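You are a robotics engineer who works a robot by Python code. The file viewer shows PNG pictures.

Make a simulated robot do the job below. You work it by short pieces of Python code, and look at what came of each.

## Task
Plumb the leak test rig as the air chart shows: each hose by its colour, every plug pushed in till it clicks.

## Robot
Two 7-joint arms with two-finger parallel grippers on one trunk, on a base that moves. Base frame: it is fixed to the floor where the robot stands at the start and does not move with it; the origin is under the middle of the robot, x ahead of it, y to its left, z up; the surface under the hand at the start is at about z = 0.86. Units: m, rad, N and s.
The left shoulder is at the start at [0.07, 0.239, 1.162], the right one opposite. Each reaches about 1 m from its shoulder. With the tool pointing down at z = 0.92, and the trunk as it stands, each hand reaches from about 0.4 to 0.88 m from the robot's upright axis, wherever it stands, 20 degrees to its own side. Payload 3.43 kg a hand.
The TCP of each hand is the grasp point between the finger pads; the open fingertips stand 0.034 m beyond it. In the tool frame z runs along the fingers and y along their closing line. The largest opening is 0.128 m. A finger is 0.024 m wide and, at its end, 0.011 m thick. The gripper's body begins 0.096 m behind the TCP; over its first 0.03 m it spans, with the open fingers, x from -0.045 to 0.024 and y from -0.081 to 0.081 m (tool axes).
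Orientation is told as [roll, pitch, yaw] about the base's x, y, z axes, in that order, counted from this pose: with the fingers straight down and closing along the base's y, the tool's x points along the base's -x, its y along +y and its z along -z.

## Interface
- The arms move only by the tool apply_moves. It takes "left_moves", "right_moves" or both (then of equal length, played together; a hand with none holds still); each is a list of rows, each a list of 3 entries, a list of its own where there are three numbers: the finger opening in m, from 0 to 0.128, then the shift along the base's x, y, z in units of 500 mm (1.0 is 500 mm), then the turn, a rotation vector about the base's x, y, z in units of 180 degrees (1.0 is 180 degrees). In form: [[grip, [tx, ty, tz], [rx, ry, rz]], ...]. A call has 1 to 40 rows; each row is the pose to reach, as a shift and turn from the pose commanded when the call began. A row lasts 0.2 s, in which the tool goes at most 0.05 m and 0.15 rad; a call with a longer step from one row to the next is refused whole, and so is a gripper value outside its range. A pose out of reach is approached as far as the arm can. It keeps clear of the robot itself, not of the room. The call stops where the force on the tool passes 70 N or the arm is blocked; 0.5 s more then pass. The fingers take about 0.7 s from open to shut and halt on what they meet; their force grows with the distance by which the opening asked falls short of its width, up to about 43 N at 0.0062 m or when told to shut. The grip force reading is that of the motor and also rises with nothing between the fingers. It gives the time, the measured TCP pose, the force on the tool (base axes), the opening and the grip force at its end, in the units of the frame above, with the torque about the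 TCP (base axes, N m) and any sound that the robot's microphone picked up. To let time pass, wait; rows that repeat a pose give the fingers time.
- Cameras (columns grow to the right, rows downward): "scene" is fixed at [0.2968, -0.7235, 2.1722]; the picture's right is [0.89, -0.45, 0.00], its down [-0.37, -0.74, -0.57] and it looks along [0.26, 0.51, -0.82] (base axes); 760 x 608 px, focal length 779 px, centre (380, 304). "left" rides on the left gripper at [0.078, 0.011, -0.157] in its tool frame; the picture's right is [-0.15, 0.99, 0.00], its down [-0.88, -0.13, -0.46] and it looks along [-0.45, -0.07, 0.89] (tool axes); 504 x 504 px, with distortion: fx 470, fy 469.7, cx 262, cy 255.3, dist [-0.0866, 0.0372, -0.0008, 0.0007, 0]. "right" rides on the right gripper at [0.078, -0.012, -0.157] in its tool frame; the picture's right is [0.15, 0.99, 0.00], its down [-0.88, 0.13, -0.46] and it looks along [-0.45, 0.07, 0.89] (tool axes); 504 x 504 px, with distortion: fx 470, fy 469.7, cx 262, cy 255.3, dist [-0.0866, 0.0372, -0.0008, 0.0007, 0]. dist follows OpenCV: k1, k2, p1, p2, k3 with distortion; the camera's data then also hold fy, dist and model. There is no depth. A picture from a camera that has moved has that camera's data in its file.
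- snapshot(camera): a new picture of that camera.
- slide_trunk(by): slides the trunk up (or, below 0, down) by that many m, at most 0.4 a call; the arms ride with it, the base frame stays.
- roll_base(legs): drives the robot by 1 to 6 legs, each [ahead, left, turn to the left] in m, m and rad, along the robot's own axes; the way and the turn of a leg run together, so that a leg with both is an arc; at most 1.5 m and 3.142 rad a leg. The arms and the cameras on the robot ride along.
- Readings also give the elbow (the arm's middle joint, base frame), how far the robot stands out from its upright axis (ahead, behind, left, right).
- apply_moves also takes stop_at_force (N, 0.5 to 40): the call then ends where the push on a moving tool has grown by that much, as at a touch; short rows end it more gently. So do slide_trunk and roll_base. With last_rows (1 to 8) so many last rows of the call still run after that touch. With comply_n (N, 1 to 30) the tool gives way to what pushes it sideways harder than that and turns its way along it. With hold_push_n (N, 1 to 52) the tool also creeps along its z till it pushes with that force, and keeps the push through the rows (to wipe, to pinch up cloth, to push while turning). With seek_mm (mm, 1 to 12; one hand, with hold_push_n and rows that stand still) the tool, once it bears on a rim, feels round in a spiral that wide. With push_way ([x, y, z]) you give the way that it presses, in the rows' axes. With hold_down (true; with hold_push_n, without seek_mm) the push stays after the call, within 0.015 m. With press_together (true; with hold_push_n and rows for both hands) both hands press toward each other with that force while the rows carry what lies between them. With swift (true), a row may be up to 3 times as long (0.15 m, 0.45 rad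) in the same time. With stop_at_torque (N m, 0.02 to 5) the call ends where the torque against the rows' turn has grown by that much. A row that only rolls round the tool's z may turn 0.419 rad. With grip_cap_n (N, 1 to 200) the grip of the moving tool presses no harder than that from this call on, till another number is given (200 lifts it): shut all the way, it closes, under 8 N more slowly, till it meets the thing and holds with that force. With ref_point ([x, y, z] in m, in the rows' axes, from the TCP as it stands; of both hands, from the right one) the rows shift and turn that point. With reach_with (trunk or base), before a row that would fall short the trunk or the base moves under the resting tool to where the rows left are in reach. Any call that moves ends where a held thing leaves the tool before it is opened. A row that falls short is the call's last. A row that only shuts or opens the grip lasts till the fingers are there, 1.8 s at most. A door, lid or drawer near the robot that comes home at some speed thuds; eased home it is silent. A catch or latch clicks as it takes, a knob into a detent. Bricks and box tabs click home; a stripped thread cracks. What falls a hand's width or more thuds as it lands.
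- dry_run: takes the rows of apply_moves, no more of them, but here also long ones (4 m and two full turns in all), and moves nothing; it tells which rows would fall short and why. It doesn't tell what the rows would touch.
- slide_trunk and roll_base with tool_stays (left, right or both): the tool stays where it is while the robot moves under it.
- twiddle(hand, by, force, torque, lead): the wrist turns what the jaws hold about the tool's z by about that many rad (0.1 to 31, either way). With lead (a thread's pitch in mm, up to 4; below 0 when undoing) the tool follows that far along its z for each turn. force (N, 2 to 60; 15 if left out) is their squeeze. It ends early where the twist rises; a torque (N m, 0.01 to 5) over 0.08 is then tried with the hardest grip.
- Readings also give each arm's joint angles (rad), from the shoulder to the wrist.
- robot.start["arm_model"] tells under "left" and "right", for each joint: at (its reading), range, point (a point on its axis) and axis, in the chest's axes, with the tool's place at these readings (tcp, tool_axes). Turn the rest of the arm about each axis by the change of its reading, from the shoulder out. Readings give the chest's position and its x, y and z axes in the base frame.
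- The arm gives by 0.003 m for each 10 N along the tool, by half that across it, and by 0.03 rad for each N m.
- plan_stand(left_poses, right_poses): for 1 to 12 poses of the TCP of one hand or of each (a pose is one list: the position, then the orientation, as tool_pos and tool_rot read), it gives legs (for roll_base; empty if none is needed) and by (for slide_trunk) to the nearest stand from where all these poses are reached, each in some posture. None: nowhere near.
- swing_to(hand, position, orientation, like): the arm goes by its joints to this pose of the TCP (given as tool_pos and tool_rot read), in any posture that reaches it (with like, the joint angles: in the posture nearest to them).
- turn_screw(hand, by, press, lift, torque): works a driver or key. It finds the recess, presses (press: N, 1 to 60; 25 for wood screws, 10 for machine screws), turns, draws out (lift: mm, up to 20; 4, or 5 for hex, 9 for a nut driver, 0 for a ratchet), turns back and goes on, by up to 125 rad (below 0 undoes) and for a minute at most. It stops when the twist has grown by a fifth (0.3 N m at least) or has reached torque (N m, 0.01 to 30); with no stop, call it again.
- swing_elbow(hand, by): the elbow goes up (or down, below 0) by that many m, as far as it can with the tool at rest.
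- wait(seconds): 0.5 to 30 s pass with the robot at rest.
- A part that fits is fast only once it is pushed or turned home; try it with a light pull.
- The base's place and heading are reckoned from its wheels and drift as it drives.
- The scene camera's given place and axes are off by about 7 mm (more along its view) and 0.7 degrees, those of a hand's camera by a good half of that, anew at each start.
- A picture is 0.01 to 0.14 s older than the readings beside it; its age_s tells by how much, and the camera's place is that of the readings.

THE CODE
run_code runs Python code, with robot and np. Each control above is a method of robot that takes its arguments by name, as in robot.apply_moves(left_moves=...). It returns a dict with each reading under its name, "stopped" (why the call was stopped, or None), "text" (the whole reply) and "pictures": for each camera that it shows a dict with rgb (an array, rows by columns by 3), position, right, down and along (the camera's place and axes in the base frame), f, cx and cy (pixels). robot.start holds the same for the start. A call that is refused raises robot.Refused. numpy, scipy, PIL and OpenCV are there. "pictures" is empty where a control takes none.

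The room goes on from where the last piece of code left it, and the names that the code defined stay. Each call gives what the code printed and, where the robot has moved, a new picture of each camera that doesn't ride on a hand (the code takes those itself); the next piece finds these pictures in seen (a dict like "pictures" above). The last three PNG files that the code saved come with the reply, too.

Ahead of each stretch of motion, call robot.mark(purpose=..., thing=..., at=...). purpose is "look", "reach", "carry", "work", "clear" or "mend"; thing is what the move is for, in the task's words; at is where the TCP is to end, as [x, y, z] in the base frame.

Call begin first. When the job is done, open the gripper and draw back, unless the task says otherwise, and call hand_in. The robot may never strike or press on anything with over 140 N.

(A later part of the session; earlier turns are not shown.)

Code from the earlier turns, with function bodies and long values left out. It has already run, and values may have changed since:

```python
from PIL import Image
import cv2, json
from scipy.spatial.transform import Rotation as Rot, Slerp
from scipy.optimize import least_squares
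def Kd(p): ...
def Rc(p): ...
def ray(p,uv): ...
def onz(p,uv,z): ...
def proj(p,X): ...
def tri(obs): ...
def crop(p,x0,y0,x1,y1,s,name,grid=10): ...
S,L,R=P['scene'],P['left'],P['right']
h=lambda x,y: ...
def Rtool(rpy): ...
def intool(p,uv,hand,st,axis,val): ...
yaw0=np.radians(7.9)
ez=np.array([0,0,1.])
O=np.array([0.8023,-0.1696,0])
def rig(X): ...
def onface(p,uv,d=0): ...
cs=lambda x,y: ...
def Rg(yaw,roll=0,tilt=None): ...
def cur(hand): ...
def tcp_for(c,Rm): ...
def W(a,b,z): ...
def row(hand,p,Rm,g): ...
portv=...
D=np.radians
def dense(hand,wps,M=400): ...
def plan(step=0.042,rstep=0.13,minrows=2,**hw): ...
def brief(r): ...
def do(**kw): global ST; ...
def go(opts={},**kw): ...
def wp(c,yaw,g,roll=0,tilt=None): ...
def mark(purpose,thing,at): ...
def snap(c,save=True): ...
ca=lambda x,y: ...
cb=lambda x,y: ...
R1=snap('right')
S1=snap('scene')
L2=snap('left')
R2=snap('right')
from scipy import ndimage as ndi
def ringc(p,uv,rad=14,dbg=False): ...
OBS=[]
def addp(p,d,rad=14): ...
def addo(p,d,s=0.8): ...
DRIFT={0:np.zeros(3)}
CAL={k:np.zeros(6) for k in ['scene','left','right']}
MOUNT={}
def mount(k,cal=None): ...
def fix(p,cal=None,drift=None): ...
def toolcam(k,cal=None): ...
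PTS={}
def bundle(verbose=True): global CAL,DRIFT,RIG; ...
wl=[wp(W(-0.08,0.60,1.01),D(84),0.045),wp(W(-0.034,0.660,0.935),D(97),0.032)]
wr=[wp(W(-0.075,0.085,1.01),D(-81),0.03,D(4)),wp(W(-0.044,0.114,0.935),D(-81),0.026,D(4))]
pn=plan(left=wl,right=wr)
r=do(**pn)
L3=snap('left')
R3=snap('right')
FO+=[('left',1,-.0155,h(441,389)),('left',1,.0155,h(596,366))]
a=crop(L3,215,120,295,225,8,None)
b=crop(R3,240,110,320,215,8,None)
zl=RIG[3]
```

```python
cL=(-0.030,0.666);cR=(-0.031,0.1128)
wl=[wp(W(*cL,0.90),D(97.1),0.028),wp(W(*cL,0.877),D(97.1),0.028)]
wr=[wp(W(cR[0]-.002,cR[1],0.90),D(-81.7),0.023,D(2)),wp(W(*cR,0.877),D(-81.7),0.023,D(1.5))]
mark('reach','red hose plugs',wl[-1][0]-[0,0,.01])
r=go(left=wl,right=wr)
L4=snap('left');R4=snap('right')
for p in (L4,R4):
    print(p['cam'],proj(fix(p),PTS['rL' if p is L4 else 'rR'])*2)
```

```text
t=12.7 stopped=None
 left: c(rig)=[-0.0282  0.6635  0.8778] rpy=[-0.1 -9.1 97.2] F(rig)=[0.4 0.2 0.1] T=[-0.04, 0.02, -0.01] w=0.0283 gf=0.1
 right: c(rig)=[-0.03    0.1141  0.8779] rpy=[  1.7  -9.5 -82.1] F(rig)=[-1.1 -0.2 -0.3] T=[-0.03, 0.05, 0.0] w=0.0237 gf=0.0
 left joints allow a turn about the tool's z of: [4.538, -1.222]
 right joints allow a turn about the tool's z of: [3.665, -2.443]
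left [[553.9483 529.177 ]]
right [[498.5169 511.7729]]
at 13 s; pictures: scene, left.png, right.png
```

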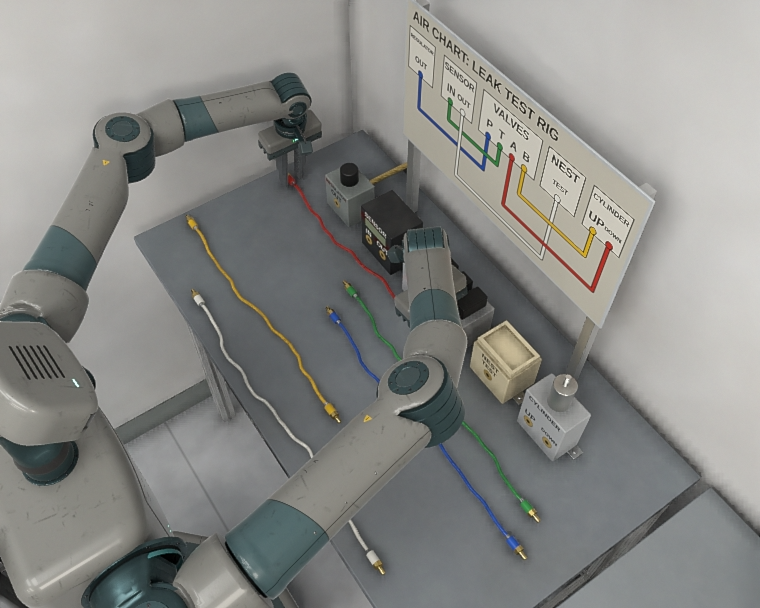

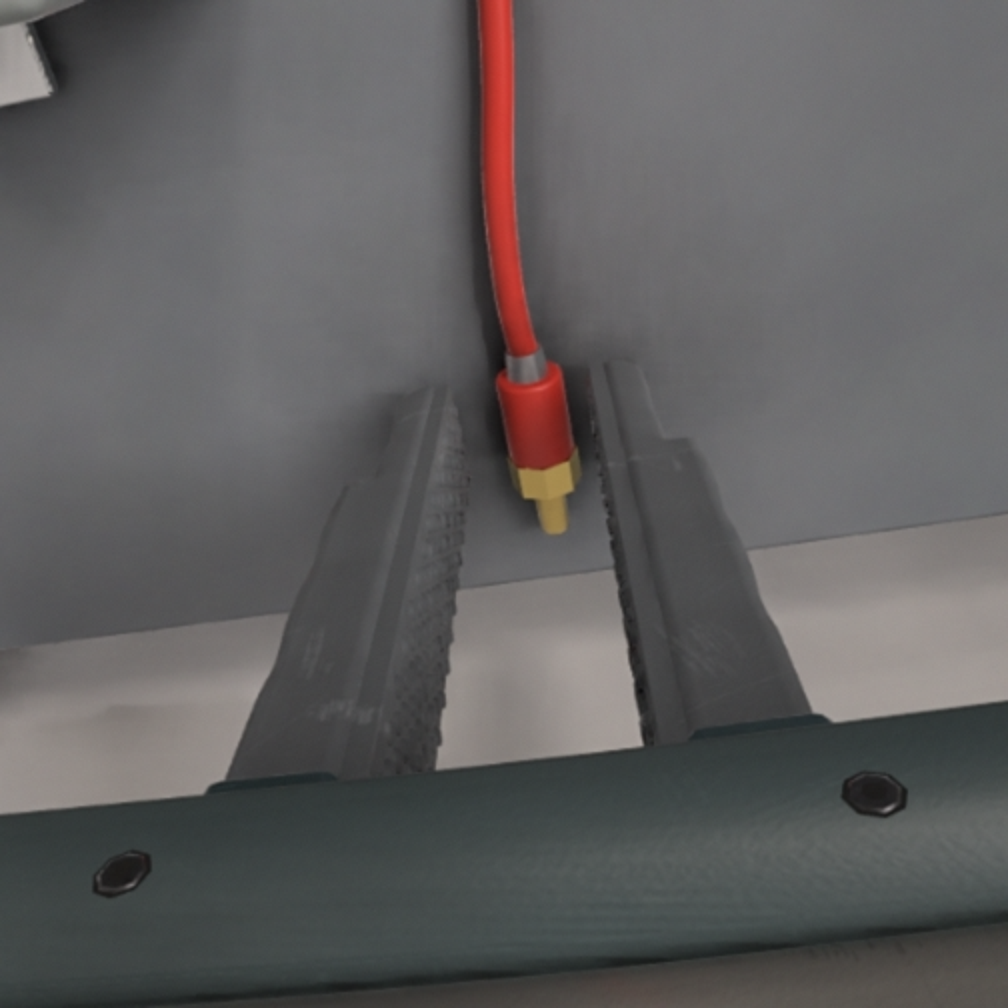

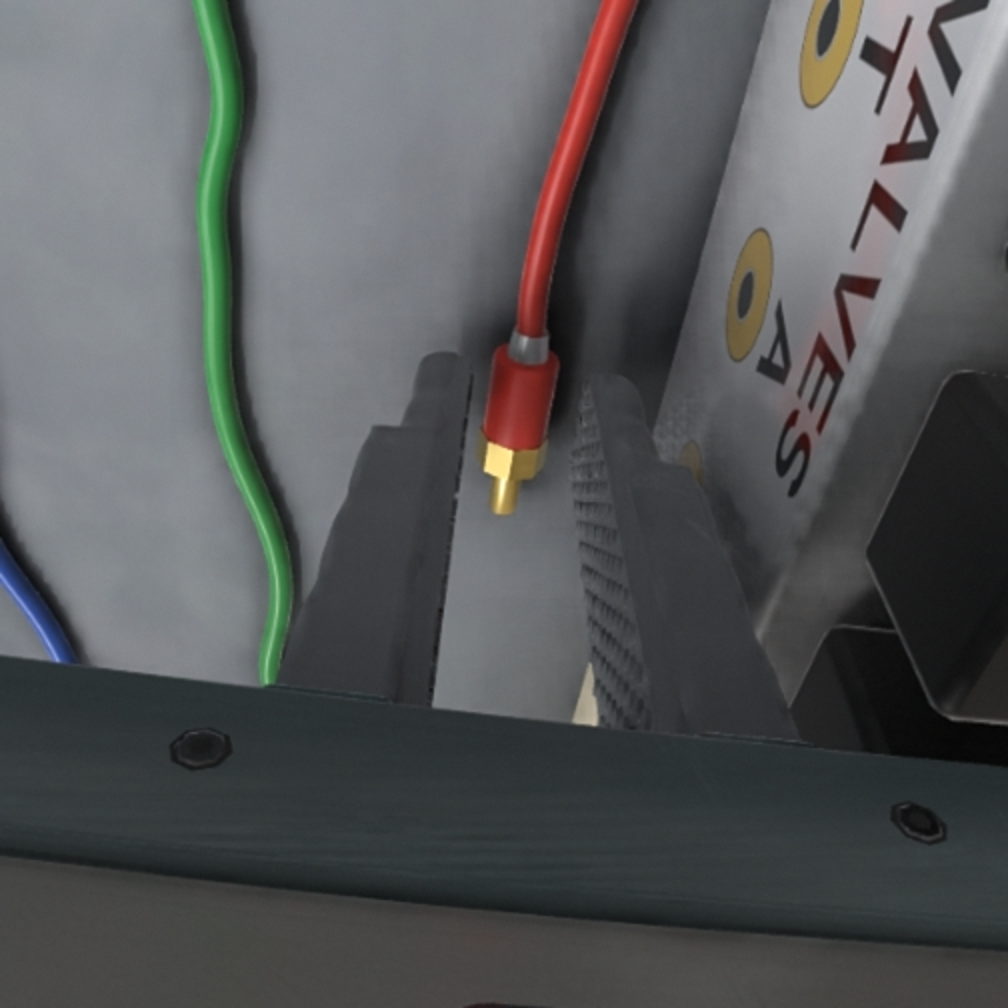

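```python
addp(R4,dict(A=(749,295)),42)
addo(R4,dict(rR=(502,511)),1.0);addo(L4,dict(rL=(555,531)),1.0)
bundle(False);print(RIG,CAL,rig(PTS['rL']),rig(PTS['rR']))
wl=[wp(W(*cL,0.867),D(97.1),0.028)]
wr=[wp(W(*cR,0.867),D(-81.7),0.023,D(1.0))]
r=go(dict(stop_at_force=3),left=wl,right=wr,minrows=3)
```

```text
[-0.01 -0.54] [19.  65.5]
[0.1327 0.0019 0.8974 0.8664 0.0113 0.034 ] {'scene': array([ 0.0061,  0.0006, -0.009 ,  0.0036, -0.    , -0.0022]), 'left': array([-0.0044, -0.0013,  0.0019, -0.0001,  0.0037,  0.0062]), 'right': array([-0.0001,  0.0021, -0.0027, -0.0041, -0.0018,  0.0042])} [-0.0296  0.6979  0.8664] [-0.0306  0.0815  0.8664]
t=14.2 stopped=stopped in row 3 (right hand): the force on the tool changed by as much as was asked; the commanded pose now lies on the row's line, as far along as the tool got
 left: c(rig)=[-0.0289  0.6663  0.8655] rpy=[-0.1 -9.1 97.2] F(rig)=[-0.5  0.9  2.5] T=[0.02, 0.03, 0.01] w=0.0276 gf=0.0
 right: c(rig)=[-0.0317  0.1126  0.8677] rpy=[  1.1  -8.7 -81.8] F(rig)=[1.2 2.1 0.7] T=[0.05, 0.04, 0.01] w=0.0235 gf=0.1
 left joints allow a turn about the tool's z of: [4.538, -1.222]
 right joints allow a turn about the tool's z of: [3.665, -2.443]
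 stopped in row 3 (right hand): the force on the tool changed by as much as was asked; the commanded pose now lies on the row's line, as far along as the tool got
at 14 s; pictures: scene
```

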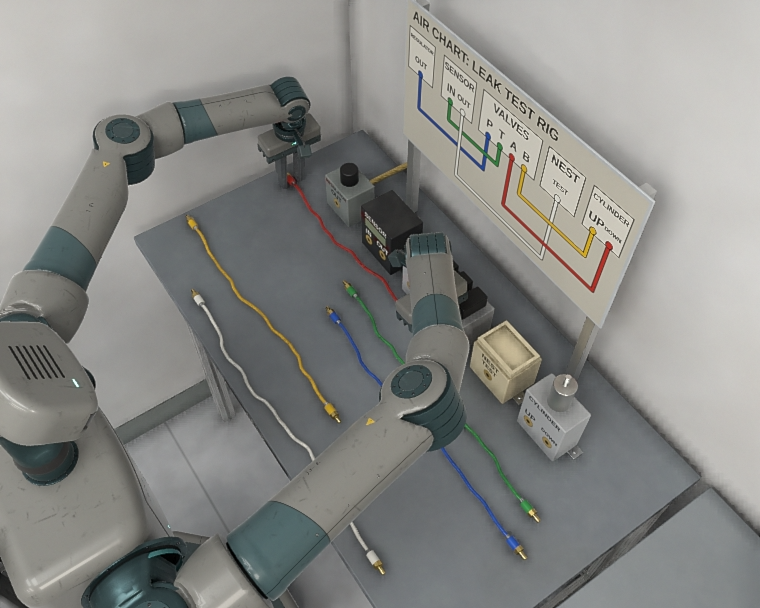

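```python
def rel(g,d=(0,0,0),rv=(0,0,0)): return [float(g),[float(x)/.5 for x in d],[float(x)/np.pi for x in rv]]
r=do(left_moves=[rel(0,(0,0,.0008))]*2,right_moves=[rel(0,(0,0,.0002))]*2)
L5=snap('left',False);R5=snap('right',False)
def pair(a,b,box=(200,150,330,300),s=6,name='a.png'):
    Image.fromarray(np.hstack([crop(a,*box,s,None),crop(b,*box,s,None)])).save(name)
pair(L5,R5)
```

```text
t=15.0 stopped=None
 left: c(rig)=[-0.0317  0.667   0.8683] rpy=[-0.1 -9.1 97.1] F(rig)=[0.6 1.2 0.2] T=[0.01, 0.01, 0.01] w=0.0142 gf=42.8
 right: c(rig)=[-0.0316  0.1123  0.8676] rpy=[  1.1  -8.7 -81.8] F(rig)=[0.1 1.7 0.4] T=[0.02, 0.02, 0.02] w=0.0139 gf=43.1
 left joints allow a turn about the tool's z of: [4.538, -1.222]
 right joints allow a turn about the tool's z of: [3.665, -2.443]
at 15 s; pictures: scene, a.png
```

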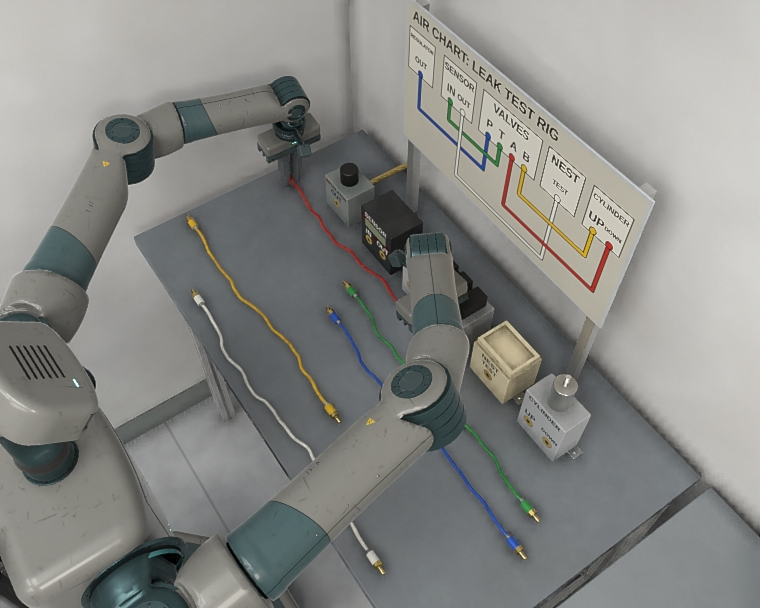

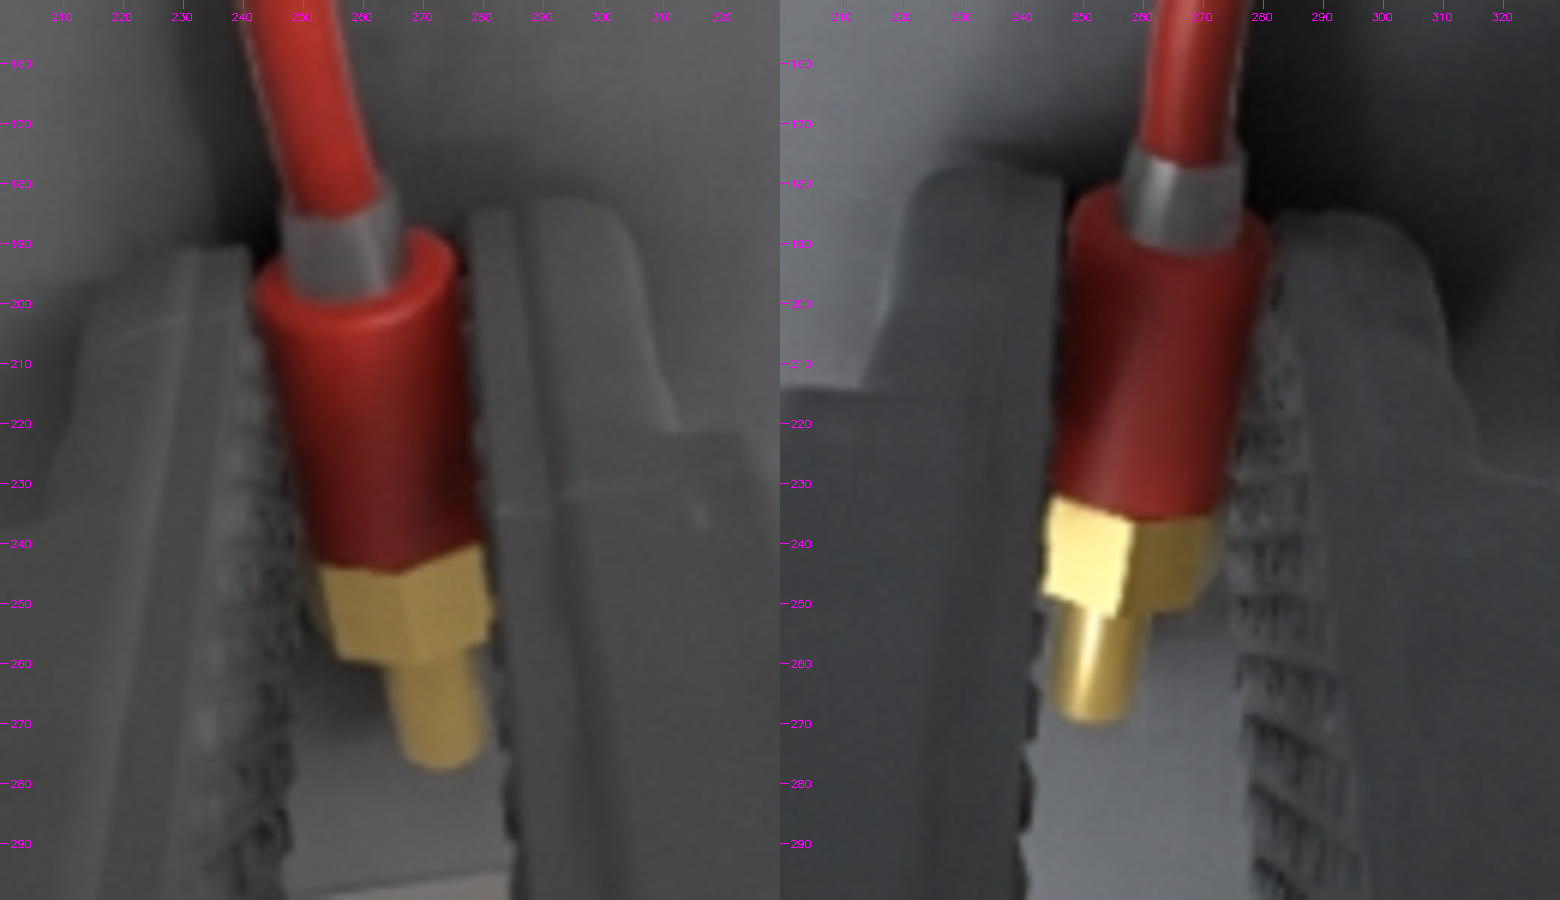

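```python
YR=RIG[0]
TIP={}
def settip(p,uv,zl_=None):
    X=onz(fix(p),uv,(zl_ or RIG[3])+0.002)-[0,0,.002]; TIP[p['cam']]=p['tR'].T@(X-p['tp']);print(p['cam'],'tip in tool',TIP[p['cam']])
settip(L5,(273.5,277.3));settip(R5,(251,269.8))
wl=[wp(W(-0.04,0.655,0.90),D(95),0),wp(W(-0.09,0.42,0.96),D(50),0),wp(W(-0.10,0.19,0.94),D(12),0),wp(W(-0.055,0.1575,0.902),YR,0)]
wr=[wp(W(-0.042,0.112,0.90),D(-80),0),wp(W(-0.09,-0.04,0.96),D(-36),0),wp(W(-0.10,-0.155,0.94),D(3),0),wp(W(-0.055,-0.1652,0.902),YR,0)]
pn=plan(left=wl,right=wr,step=.035);print(len(pn['left_moves']),robot.dry_run(**pn)['text'])
mark('carry','red hose',wl[-1][0])
r=do(**pn)
L6=snap('left');R6=snap('right')
```

```text
left tip in tool [-0.0318 -0.0002  0.036 ]
right tip in tool [-0.0309 -0.0004  0.0349]
18 every row is in reach
t=20.1 stopped=None
 left: c(rig)=[-0.0547  0.1582  0.9022] rpy=[-0.1 -8.9  7.4] F(rig)=[-0.   0.4 -0.8] T=[0.02, -0.06, 0.05] w=0.0142 gf=43.2
 right: c(rig)=[-0.0535 -0.1651  0.902 ] rpy=[ 0.1 -9.2  7.7] F(rig)=[ 0.1  0.8 -0.5] T=[0.0, -0.04, 0.0] w=0.014 gf=43.2
 left joints allow a turn about the tool's z of: [4.014, -1.745]
 right joints allow a turn about the tool's z of: [5.236, -0.698]
at 20 s; pictures: scene, left.png, right.png
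```

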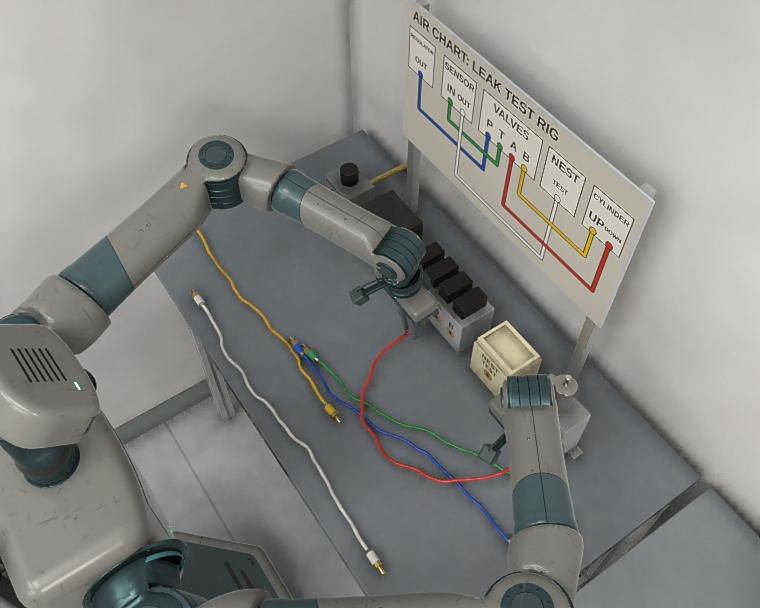

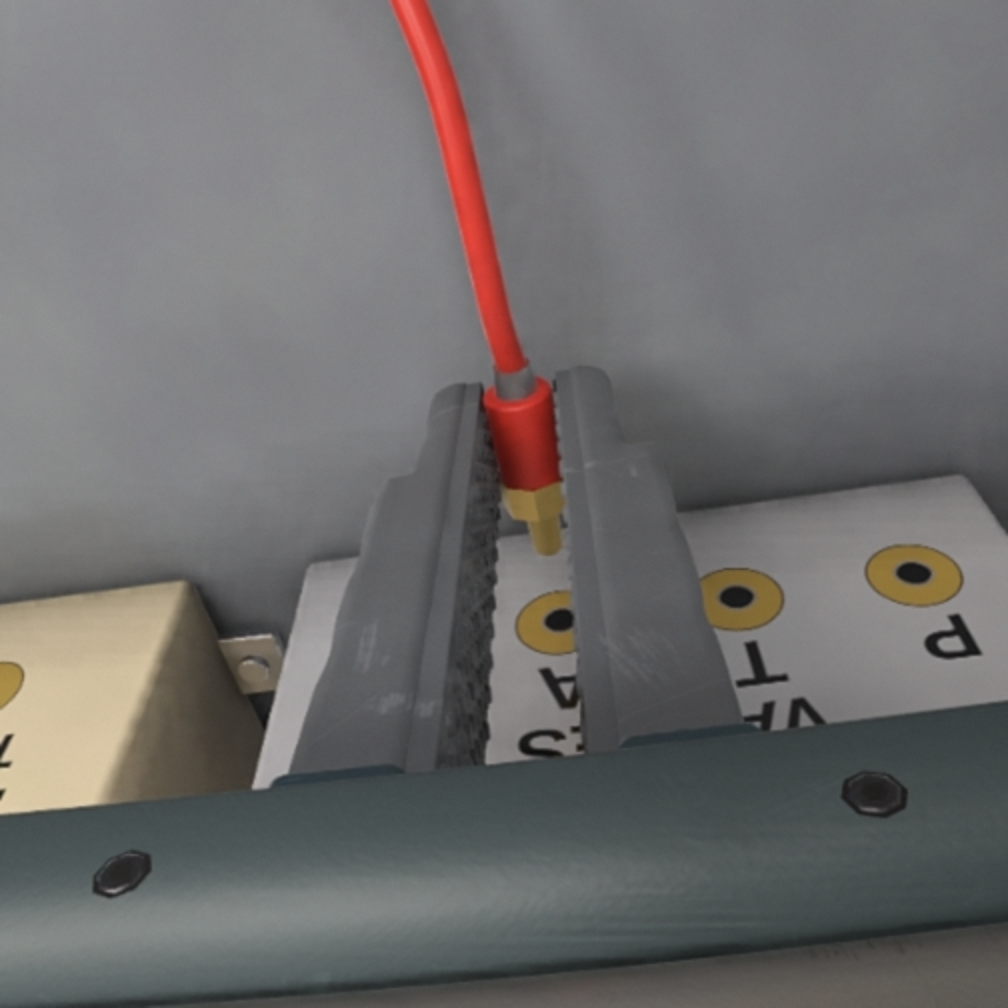

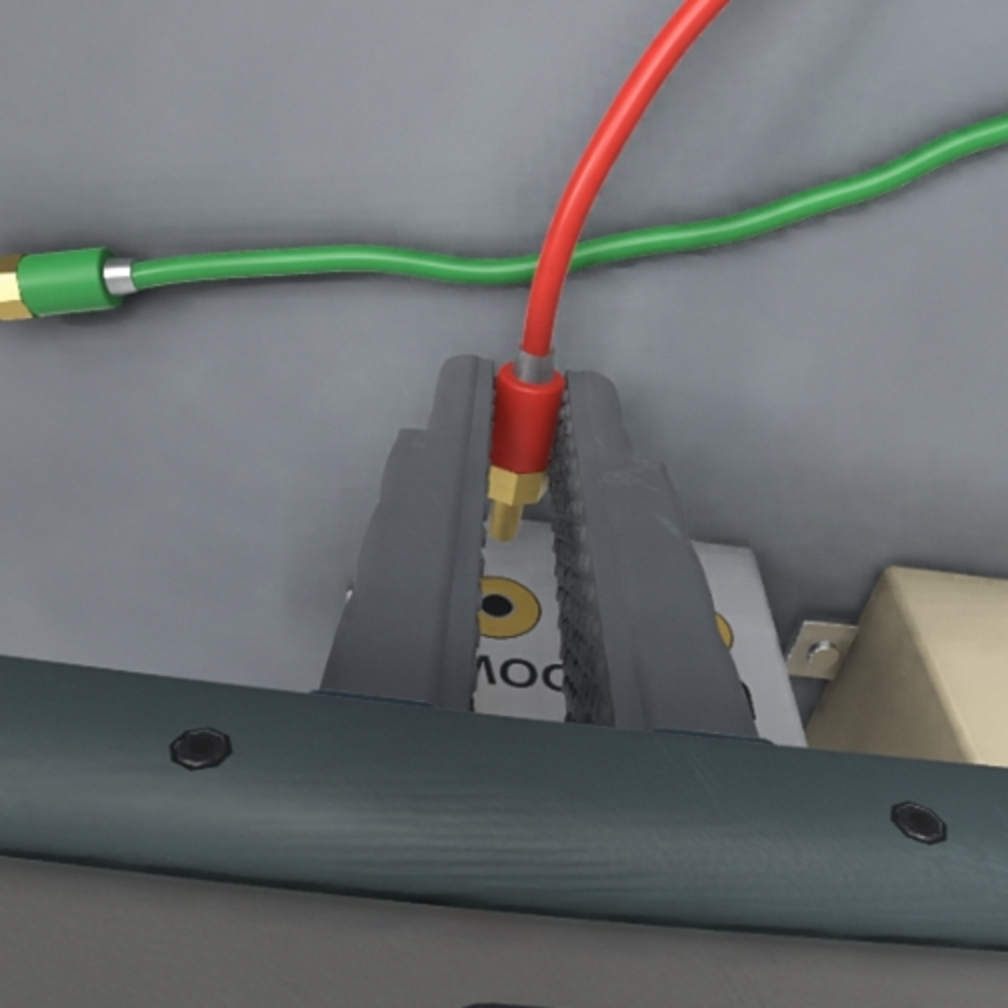

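```python
def holec(p,uv,rad=12):
    x,y=int(round(uv[0])),int(round(uv[1]));x0=x-rad;y0=y-rad;s=6
    a=cv2.resize(p['rgb'][y0:y+rad+1,x0:x+rad+1].astype(np.float32),None,fx=s,fy=s,interpolation=cv2.INTER_CUBIC)
    q=a[...,0]-a[...,2];hi=np.percentile(q,80)
    c=np.array([(uv[0]-x0+.5)*s,(uv[1]-y0+.5)*s]);pts=[]
    for t in np.linspace(0,2*np.pi,72,endpoint=False):
        rr=np.arange(0,11*s,.5);xs=c[0]+rr*np.cos(t);ys=c[1]+rr*np.sin(t)
        v=ndi.map_coordinates(q,[ys,xs],order=1);lum=ndi.map_coordinates(a[...,0],[ys,xs],order=1)
        i=np.argmax(v>hi*.5)
        if i>0 and v[min(len(v)-1,i+3*s)]>hi*.75: pts.append((xs[i],ys[i]))
    e=cv2.fitEllipse(np.array(pts,np.float32));out=np.array([x0+(e[0][0]+.5)/s-.5,y0+(e[0][1]+.5)/s-.5])
    print('hole',np.round(out,2),np.round(out-uv,2),np.round(np.array(e[1])/s,1),len(pts));return out
def addh(p,d):
    for k,uv in d.items():
        c=holec(p,h(*uv));print(k,'pred err',proj(fix(p),PTS[k])[0]-c);OBS.append((p,k,c,0.35))
addh(L6,dict(A=(561,621),T=(737,597),P=(913,573)));addh(R6,dict(DOWN=(495,606)))
bundle()
pair(L6,R6,(200,170,330,330))
for k in TIP: p,Rm=cur(k);print(k,rig(p+Rm@TIP[k]))
for p,uvs in [(L6,[(309,563),(960,476),(187,580),(0,605)]),(R6,[(750,548),(888,567),(1008,578)])]:
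    print([rig(onz(fix(p),h(*uv),RIG[3]-.007)) for uv in uvs])
```

```text
hole [280.57 309.48] [ 0.32 -0.77] [12.8 19.9] 46
A pred err [-0.5017  0.1747]
hole [367.77 298.13] [-0.48 -0.12] [12.8 19.4] 68
T pred err [ 0.1377 -0.1193]
hole [456.36 286.08] [ 0.11 -0.17] [12.4 20.3] 68
P pred err [ 0.2794 -0.169 ]
hole [247.7  302.36] [ 0.45 -0.39] [12.7 19.2] 55
DOWN pred err [-1.8262 -3.7004]
rms 0.6519755869008866
{'scene': array([ 0.0069,  0.0015, -0.0099,  0.0029, -0.0011,  0.0005]), 'left': array([-0.0044, -0.001 ,  0.0015,  0.0013,  0.0042,  0.0048]), 'right': array([-0.    ,  0.0014, -0.0025, -0.0063, -0.0023,  0.002 ])} {0: array([ 0.0017, -0.0019, -0.0015])}
yaw 7.794008359530557 [0.0018 0.8984 0.8672 0.0113 0.0339] sd [0.0004 0.0003 0.0008 0.0015 0.0008 0.0015 0.0005 0.0004 0.0008 0.0014 0.0015 0.0023 0.0004 0.0013 0.0016 0.0021 0.0004 0.0008 0.001  0.0002 0.0005]
A [0.0021 0.1581 0.8984]
B [0.002  0.1136 0.8984]
DOWN [ 0.0015 -0.1644  0.8984]
IN [0.0026 0.3943 0.8984]
OUT [0.0025 0.3443 0.8984]
P [0.0023 0.2454 0.8984]
REG [0.0028 0.5188 0.8984]
T [0.0022 0.2016 0.8984]
TEST [ 0.0018 -0.0002  0.8984]
UP [ 0.0016 -0.1149  0.8984]
bL [-0.1511  0.3191  0.8672]
bR [-0.1516 -0.2945  0.8672]
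gL [-0.0876  0.3541  0.8672]
gR [-0.0905 -0.2604  0.8672]
rL [-0.0297  0.6975  0.8672]
rR [-0.0307  0.082   0.8672]
wL [-0.3541  0.5116  0.8672]
wR [-0.3579 -0.1828  0.8672]
yL [-0.2734  0.7002  0.8672]
yR [-0.2684  0.0874  0.8672]
bad 12 right A [-3.5443  0.9213]
bad 16 right DOWN [-0.2826 -2.5034]
[-0.3715 -0.3231 -0.0574 -1.3178  0.0886  0.1923 -0.3824  1.214  -0.0002 -0.2387  0.522   1.2166  0.0232  0.2331  0.6202 -0.639   1.9546  0.8184 -1.0842
 -0.0634  2.846  -0.6269 -1.8205  0.3753]
left [-0.0223  0.1577  0.9002]
right [-0.0221 -0.1655  0.901 ]
[array([0.0025, 0.0862, 0.8602]), array([0.0039, 0.2721, 0.8602]), array([0.0026, 0.0487, 0.8602]), array([ 0.0023, -0.0119,  0.8602])]
[array([ 0.0031, -0.091 ,  0.8602]), array([ 0.0038, -0.048 ,  0.8602]), array([ 0.0024, -0.0099,  0.8602])]
at 20 s; pictures: a.png
```

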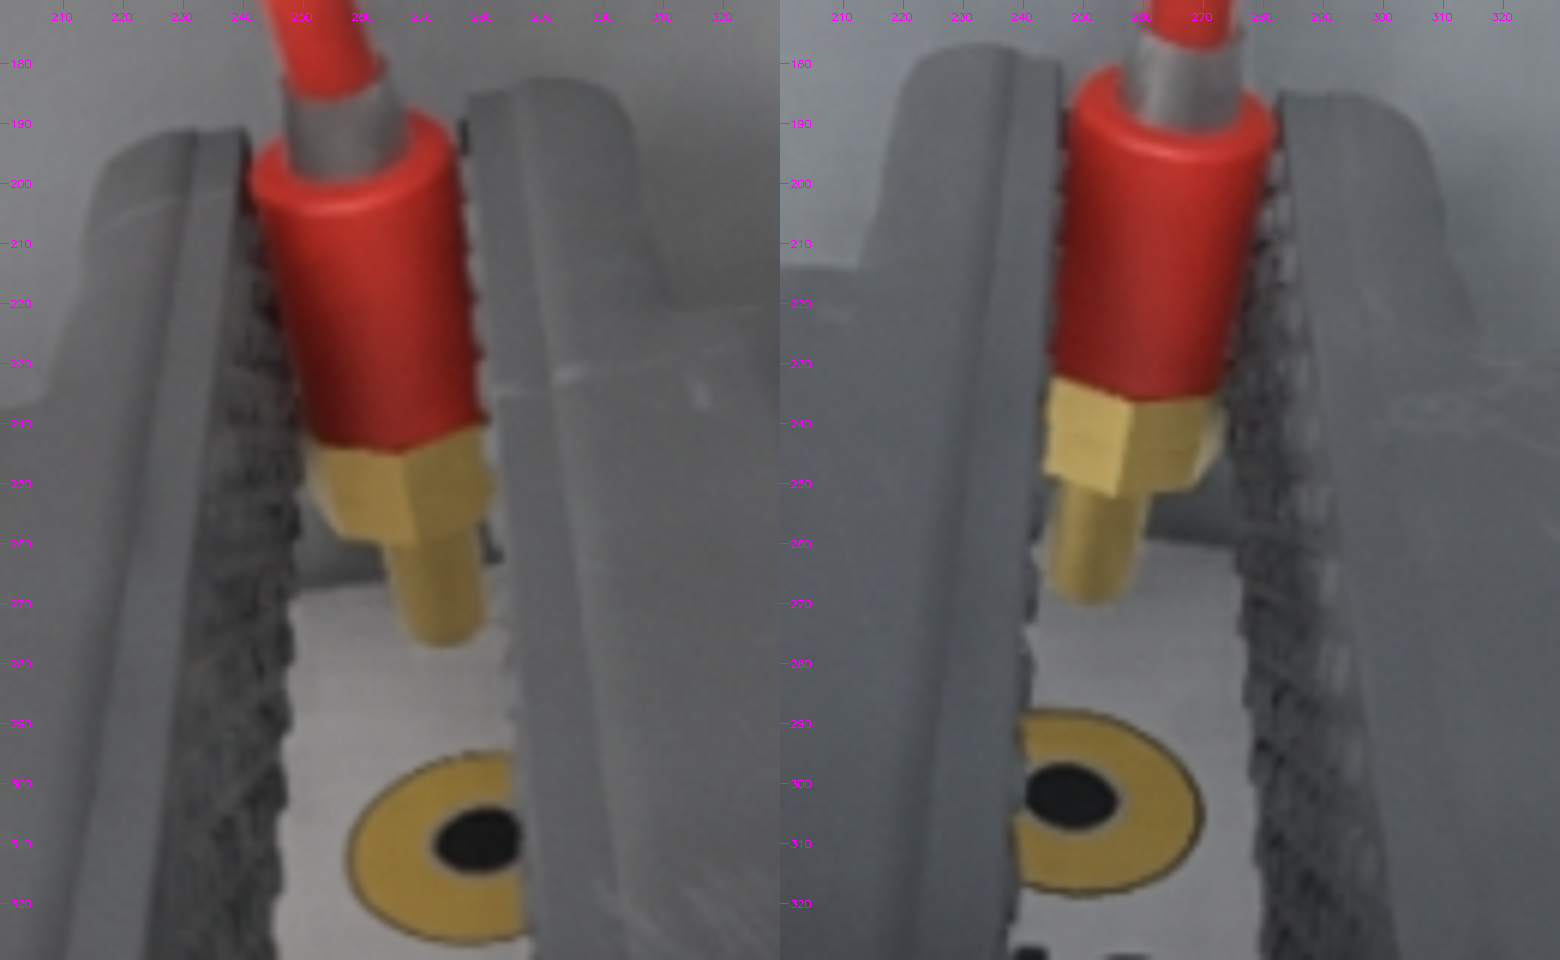

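```python
def tipnow(k): p,Rm=cur(k);return p+Rm@TIP[k]
def wtip(k,X,g=0,yaw=None):
    Rm=Rg(YR if yaw is None else yaw);return (np.array(X)-Rm@TIP[k],Rm,g)
YR=RIG[0]; nn=np.array([np.cos(YR),np.sin(YR),0]);uu=np.cross(ez,nn)
HO={'left':onz(fix(L6),(280.3,309.6),0.8984)-[0,0,.0008],'right':onz(fix(R6),(247.8,302.3),0.8984)-[0,0,.0005]}
print({k:rig(v) for k,v in HO.items()})
mark('carry','red hose',wtip('left',HO['left'])[0])
r=go(left=[wtip('left',HO['left']-.004*nn)],right=[wtip('right',HO['right']-.005*nn)],minrows=3)
for k in TIP: print(k,rig(tipnow(k)))
L7=snap('left',False);R7=snap('right',False);pair(L7,R7,(220,220,310,320),9)
for p in (L7,R7): print(proj(fix(p),HO[p['cam']]))
```

```text
{'left': array([0.002 , 0.1579, 0.8976]), 'right': array([ 0.0024, -0.1642,  0.8979])}
t=21.6 stopped=None
 left: c(rig)=[-0.0329  0.1574  0.8996] rpy=[ 0.5 -9.   7.8] F(rig)=[-0.6  0.1 -0.4] T=[-0.03, 0.0, 0.04] w=0.0142 gf=43.1
 right: c(rig)=[-0.0363 -0.1639  0.899 ] rpy=[ 0.1 -9.   7.4] F(rig)=[-0.3 -0.2 -0.2] T=[-0.02, -0.03, -0.03] w=0.014 gf=43.1
 left joints allow a turn about the tool's z of: [4.014, -1.92]
 right joints allow a turn about the tool's z of: [5.236, -0.698]
left [-0.0005  0.1572  0.8976]
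right [-0.0049 -0.1645  0.8979]
[[275.2363 278.156 ]]
[[249.8644 279.2638]]
at 22 s; pictures: scene, a.png
```

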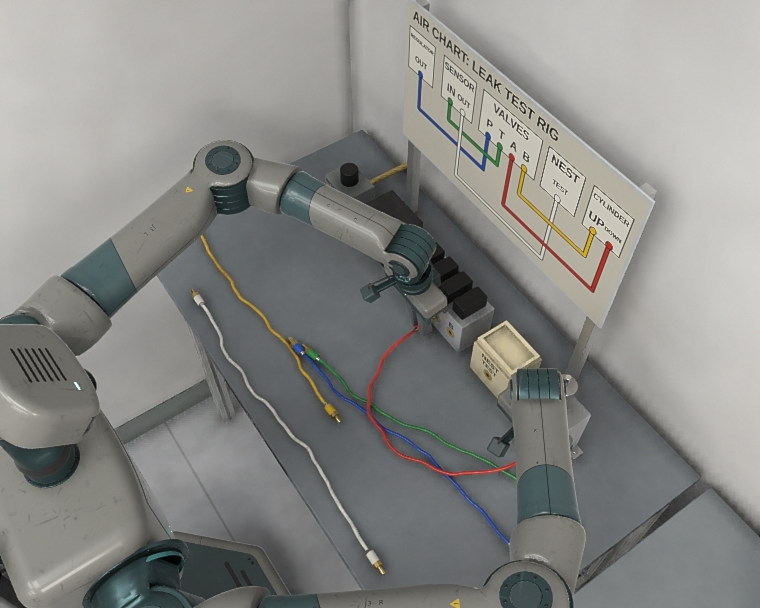

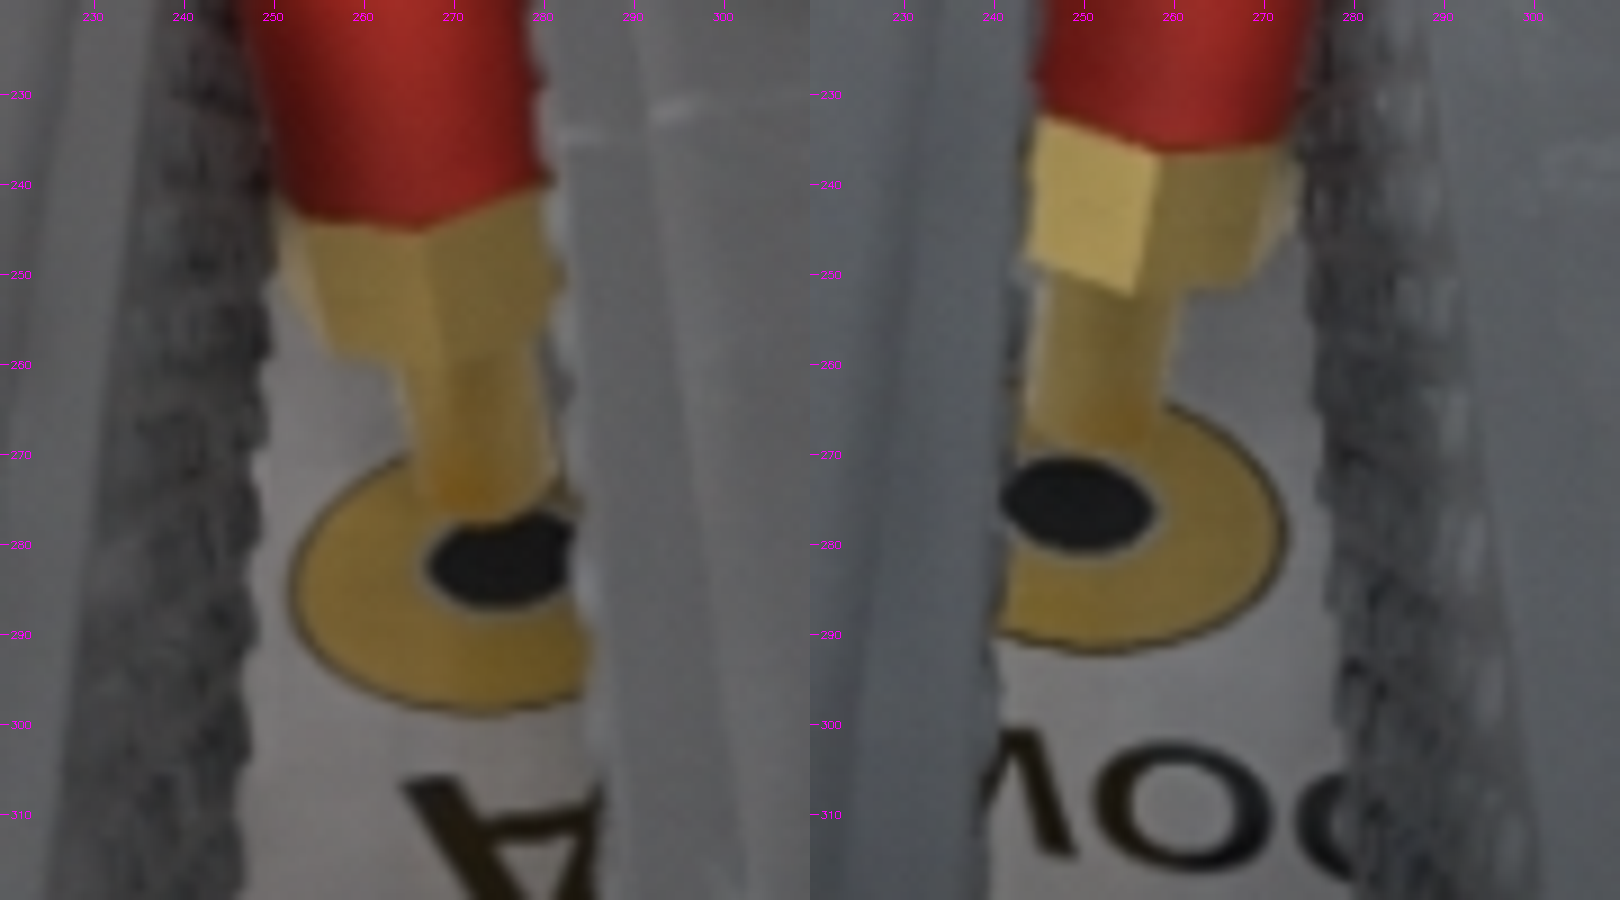

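```python
mark('work','red hose plug into valve port A',cur('left')[0]+.02*nn)
r=do(left_moves=[rel(0,nn*d+uu*.0004) for d in np.linspace(.002,.02,7)],stop_at_force=10)
print(r['text'])
L8=snap('left',False);pair(L7,L8,(220,220,310,320),9)
```

```text
t=24.0 stopped=stopped in row 7 (left hand): the force on the tool changed by as much as was asked; the commanded pose now lies on the row's line, as far along as the tool got
 left: c(rig)=[-0.0194  0.1577  0.8993] rpy=[ 0.  -8.4  7.9] F(rig)=[-2.2  0.8  0.2] T=[0.02, 0.08, 0.04] w=0.0142 gf=42.9
 right: c(rig)=[-0.0337 -0.1646  0.8997] rpy=[ 0.1 -9.   7.4] F(rig)=[0.3 0.4 0.1] T=[0.0, -0.03, 0.0] w=0.014 gf=42.9
 left joints allow a turn about the tool's z of: [4.014, -1.92]
 stopped in row 7 (left hand): the force on the tool changed by as much as was asked; the commanded pose now lies on the row's line, as far along as the tool got
time: 24.0
left_tool_pos: [0.7572, -0.0166, 0.928]
left_tool_rot: [0.0, -0.147, 0.138]
left_ft_force: [-2.3, 0.5, 0.2]
left_ft_torque: [0.02, 0.08, 0.04]
left_grip_width: 0.0142
left_finger_force: 42.9
left_joint angles: [1.669, 0.346, -1.726, 1.407, 1.548, -1.391, 1.066]
left_elbow: [0.4861, 0.221, 1.1962]
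right_tool_pos: [0.7871, -0.3379, 0.9283]
right_tool_rot: [0.001, -0.157, 0.13]
right_ft_force: [0.2, 0.4, 0.1]
right_ft_torque: [0.0, -0.03, 0.0]
right_grip_width: 0.014
right_finger_force: 42.9
right_joint angles: [1.796, 0.649, -1.927, 1.578, -1.52, 1.253, -2.222]
right_elbow: [0.5428, -0.6061, 1.2288]
left joints allow a turn about the tool's z of: [4.014, -1.92]
trunk travel left (down, up): [-0.641, 0.299]
robot x, y, heading: [0.0599, -0.1971, 0.139]
stands out: [0.748, 0.299, 0.431, 0.559]
chest position: [0.0636, -0.1955, 1.16]
chest axes: [[0.9903, 0.1389, -0.0048], [-0.1389, 0.9903, 0.0005], [0.0048, 0.0002, 1.0]]
stopped in row 7 (left hand): the force on the tool changed by as much as was asked; the commanded pose now lies on the row's line, as far along as the tool got
at 24 s; pictures: scene, a.png
```

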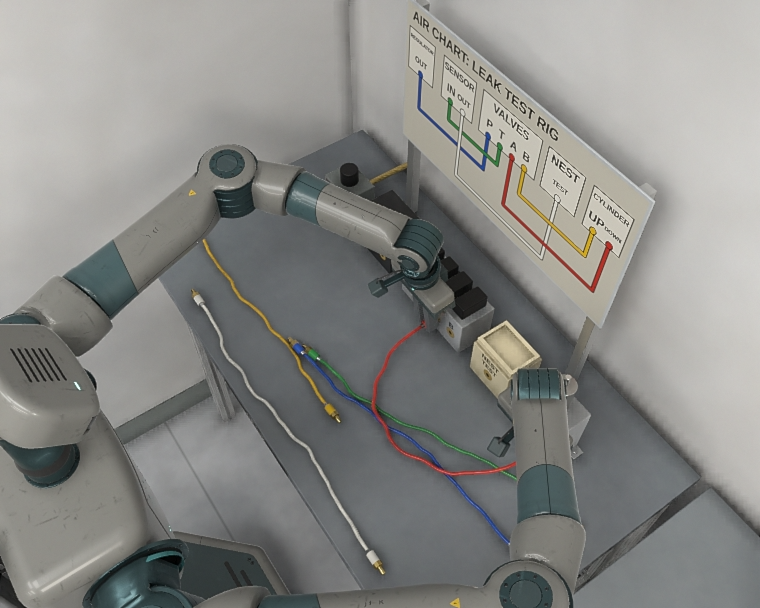

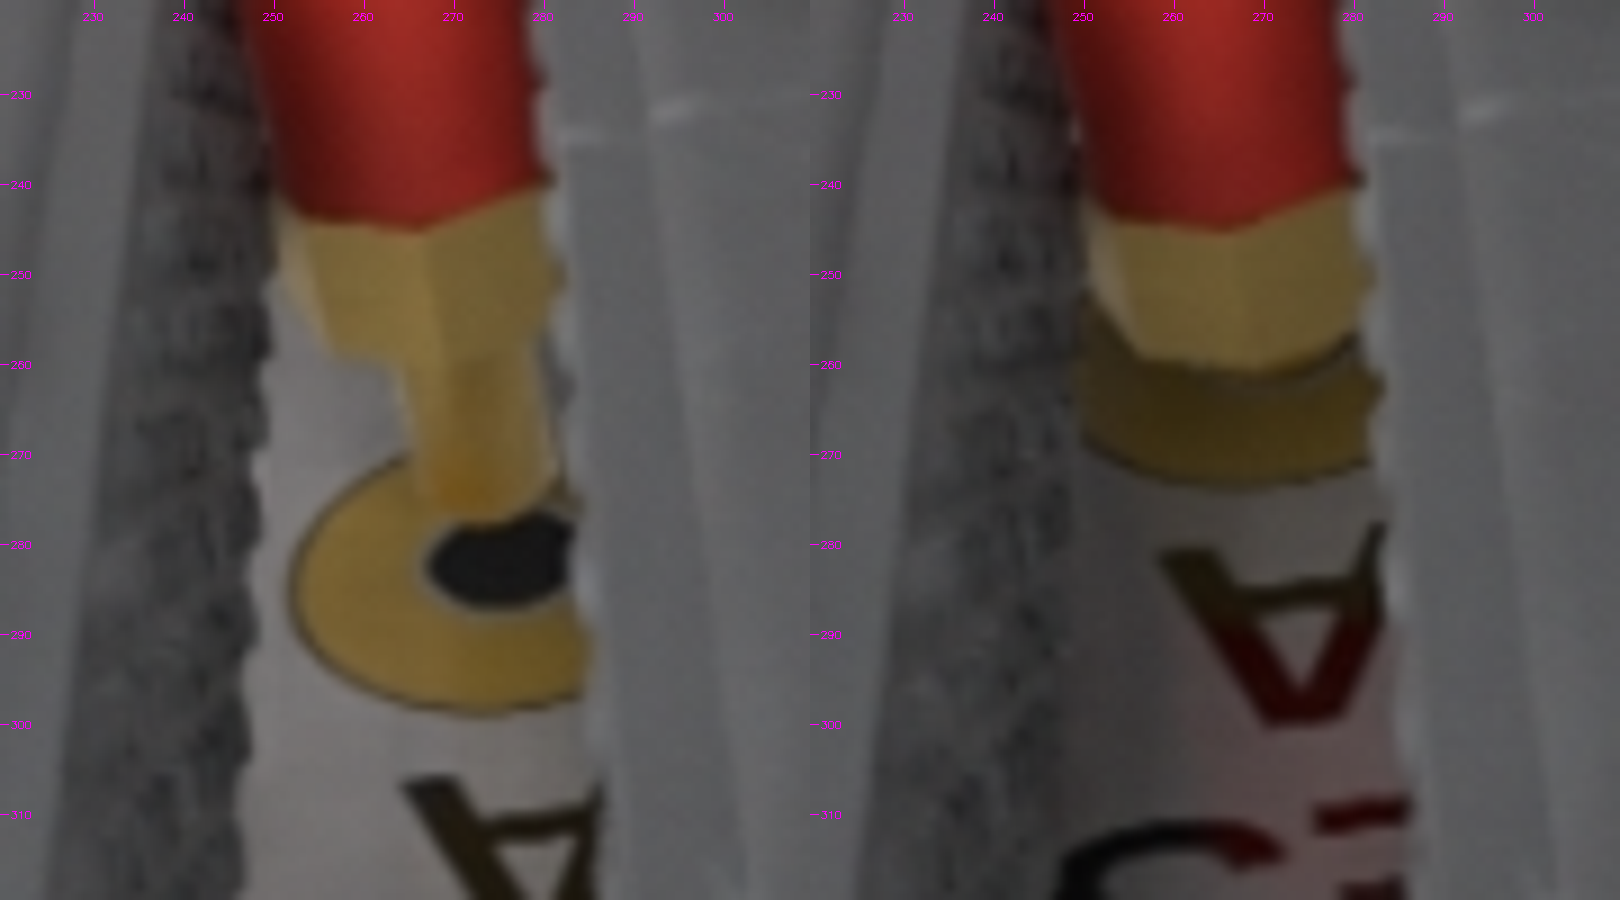

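```python
r=do(left_moves=[rel(0,nn*d) for d in np.linspace(.002,.014,7)],stop_at_force=30)
L9=snap('left',False);pair(L8,L9,(220,170,310,320),7)
```

```text
t=25.8 stopped=None
 left: c(rig)=[-0.0141  0.1574  0.8983] rpy=[ 0.5 -7.3  7.9] F(rig)=[-27.3   4.5   2.2] T=[0.02, 0.65, 0.1] w=0.0141 gf=42.8
 right: c(rig)=[-0.0369 -0.1636  0.9004] rpy=[ 0.  -9.1  7.5] F(rig)=[ 0.6 -0.2  0.2] T=[0.01, -0.02, 0.0] w=0.014 gf=43.0
 left joints allow a turn about the tool's z of: [4.014, -1.92]
 heard: snap
at 26 s; pictures: scene, a.png
```

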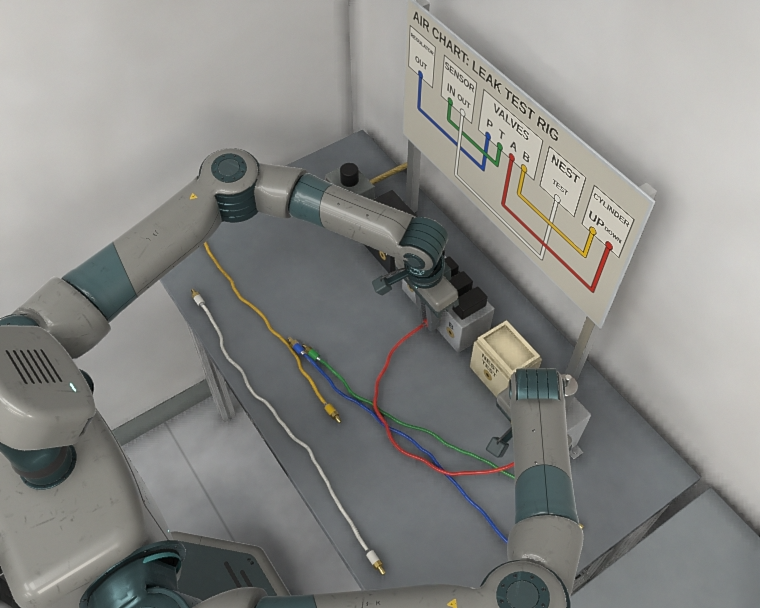

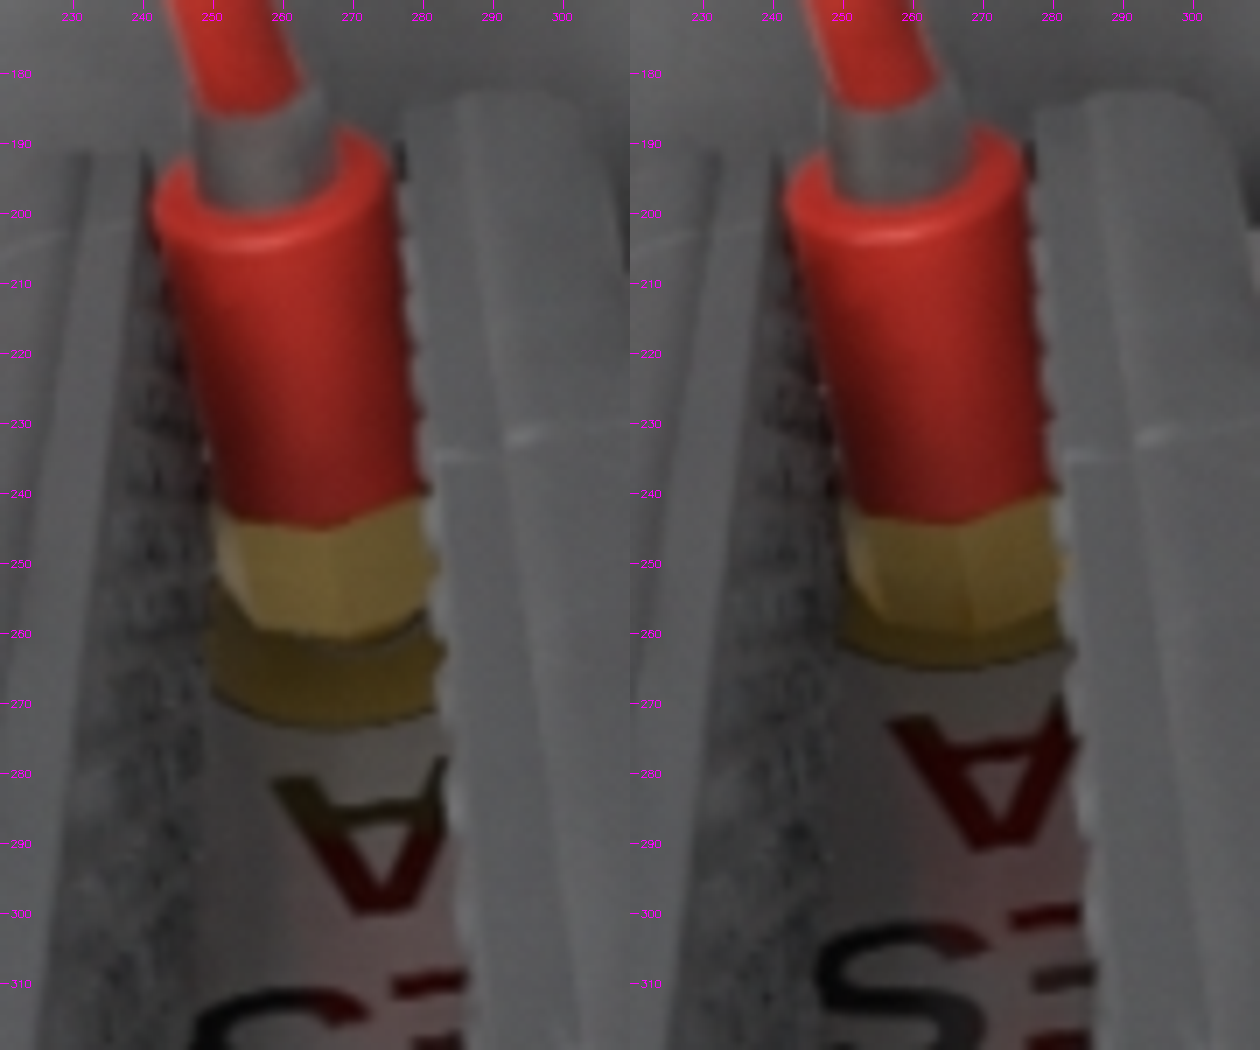

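```python
mark('work','red hose plug in port A, light pull',cur('left')[0]-.003*nn)
r=do(left_moves=[rel(0,-nn*d) for d in [.004,.008,.0115]])
L10=snap('left',False)
mark('work','red hose plug into cylinder port DOWN',cur('right')[0]+.02*nn)
r=do(right_moves=[rel(0,nn*d-uu*.0002) for d in np.linspace(.003,.028,8)],stop_at_force=30)
R8=snap('right',False);pair(L10,R8,(220,170,310,320),7)
```

```text
t=26.8 stopped=None
 left: c(rig)=[-0.0137  0.1567  0.8977] rpy=[ 0.3 -8.8  8. ] F(rig)=[ 0.   3.1 -1.1] T=[0.07, 0.15, 0.0] w=0.0141 gf=43.3
 right: c(rig)=[-0.034  -0.1648  0.899 ] rpy=[ 0.  -9.   7.4] F(rig)=[-0.7  0.4  0.1] T=[0.0, -0.02, -0.06] w=0.014 gf=42.5
 left joints allow a turn about the tool's z of: [4.014, -1.92]
t=28.9 stopped=None
 left: c(rig)=[-0.0137  0.1567  0.8975] rpy=[ 0.2 -9.4  8.1] F(rig)=[ 7.8  0.7 -4.4] T=[0.06, -0.03, 0.03] w=0.0141 gf=43.0
 right: c(rig)=[-0.0135 -0.1637  0.8993] rpy=[-0.2 -7.7  7.6] F(rig)=[-19.8  -1.4   1.3] T=[-0.08, 0.52, 0.01] w=0.014 gf=42.9
 right joints allow a turn about the tool's z of: [5.411, -0.698]
 heard: snap
at 29 s; pictures: scene, a.png
```

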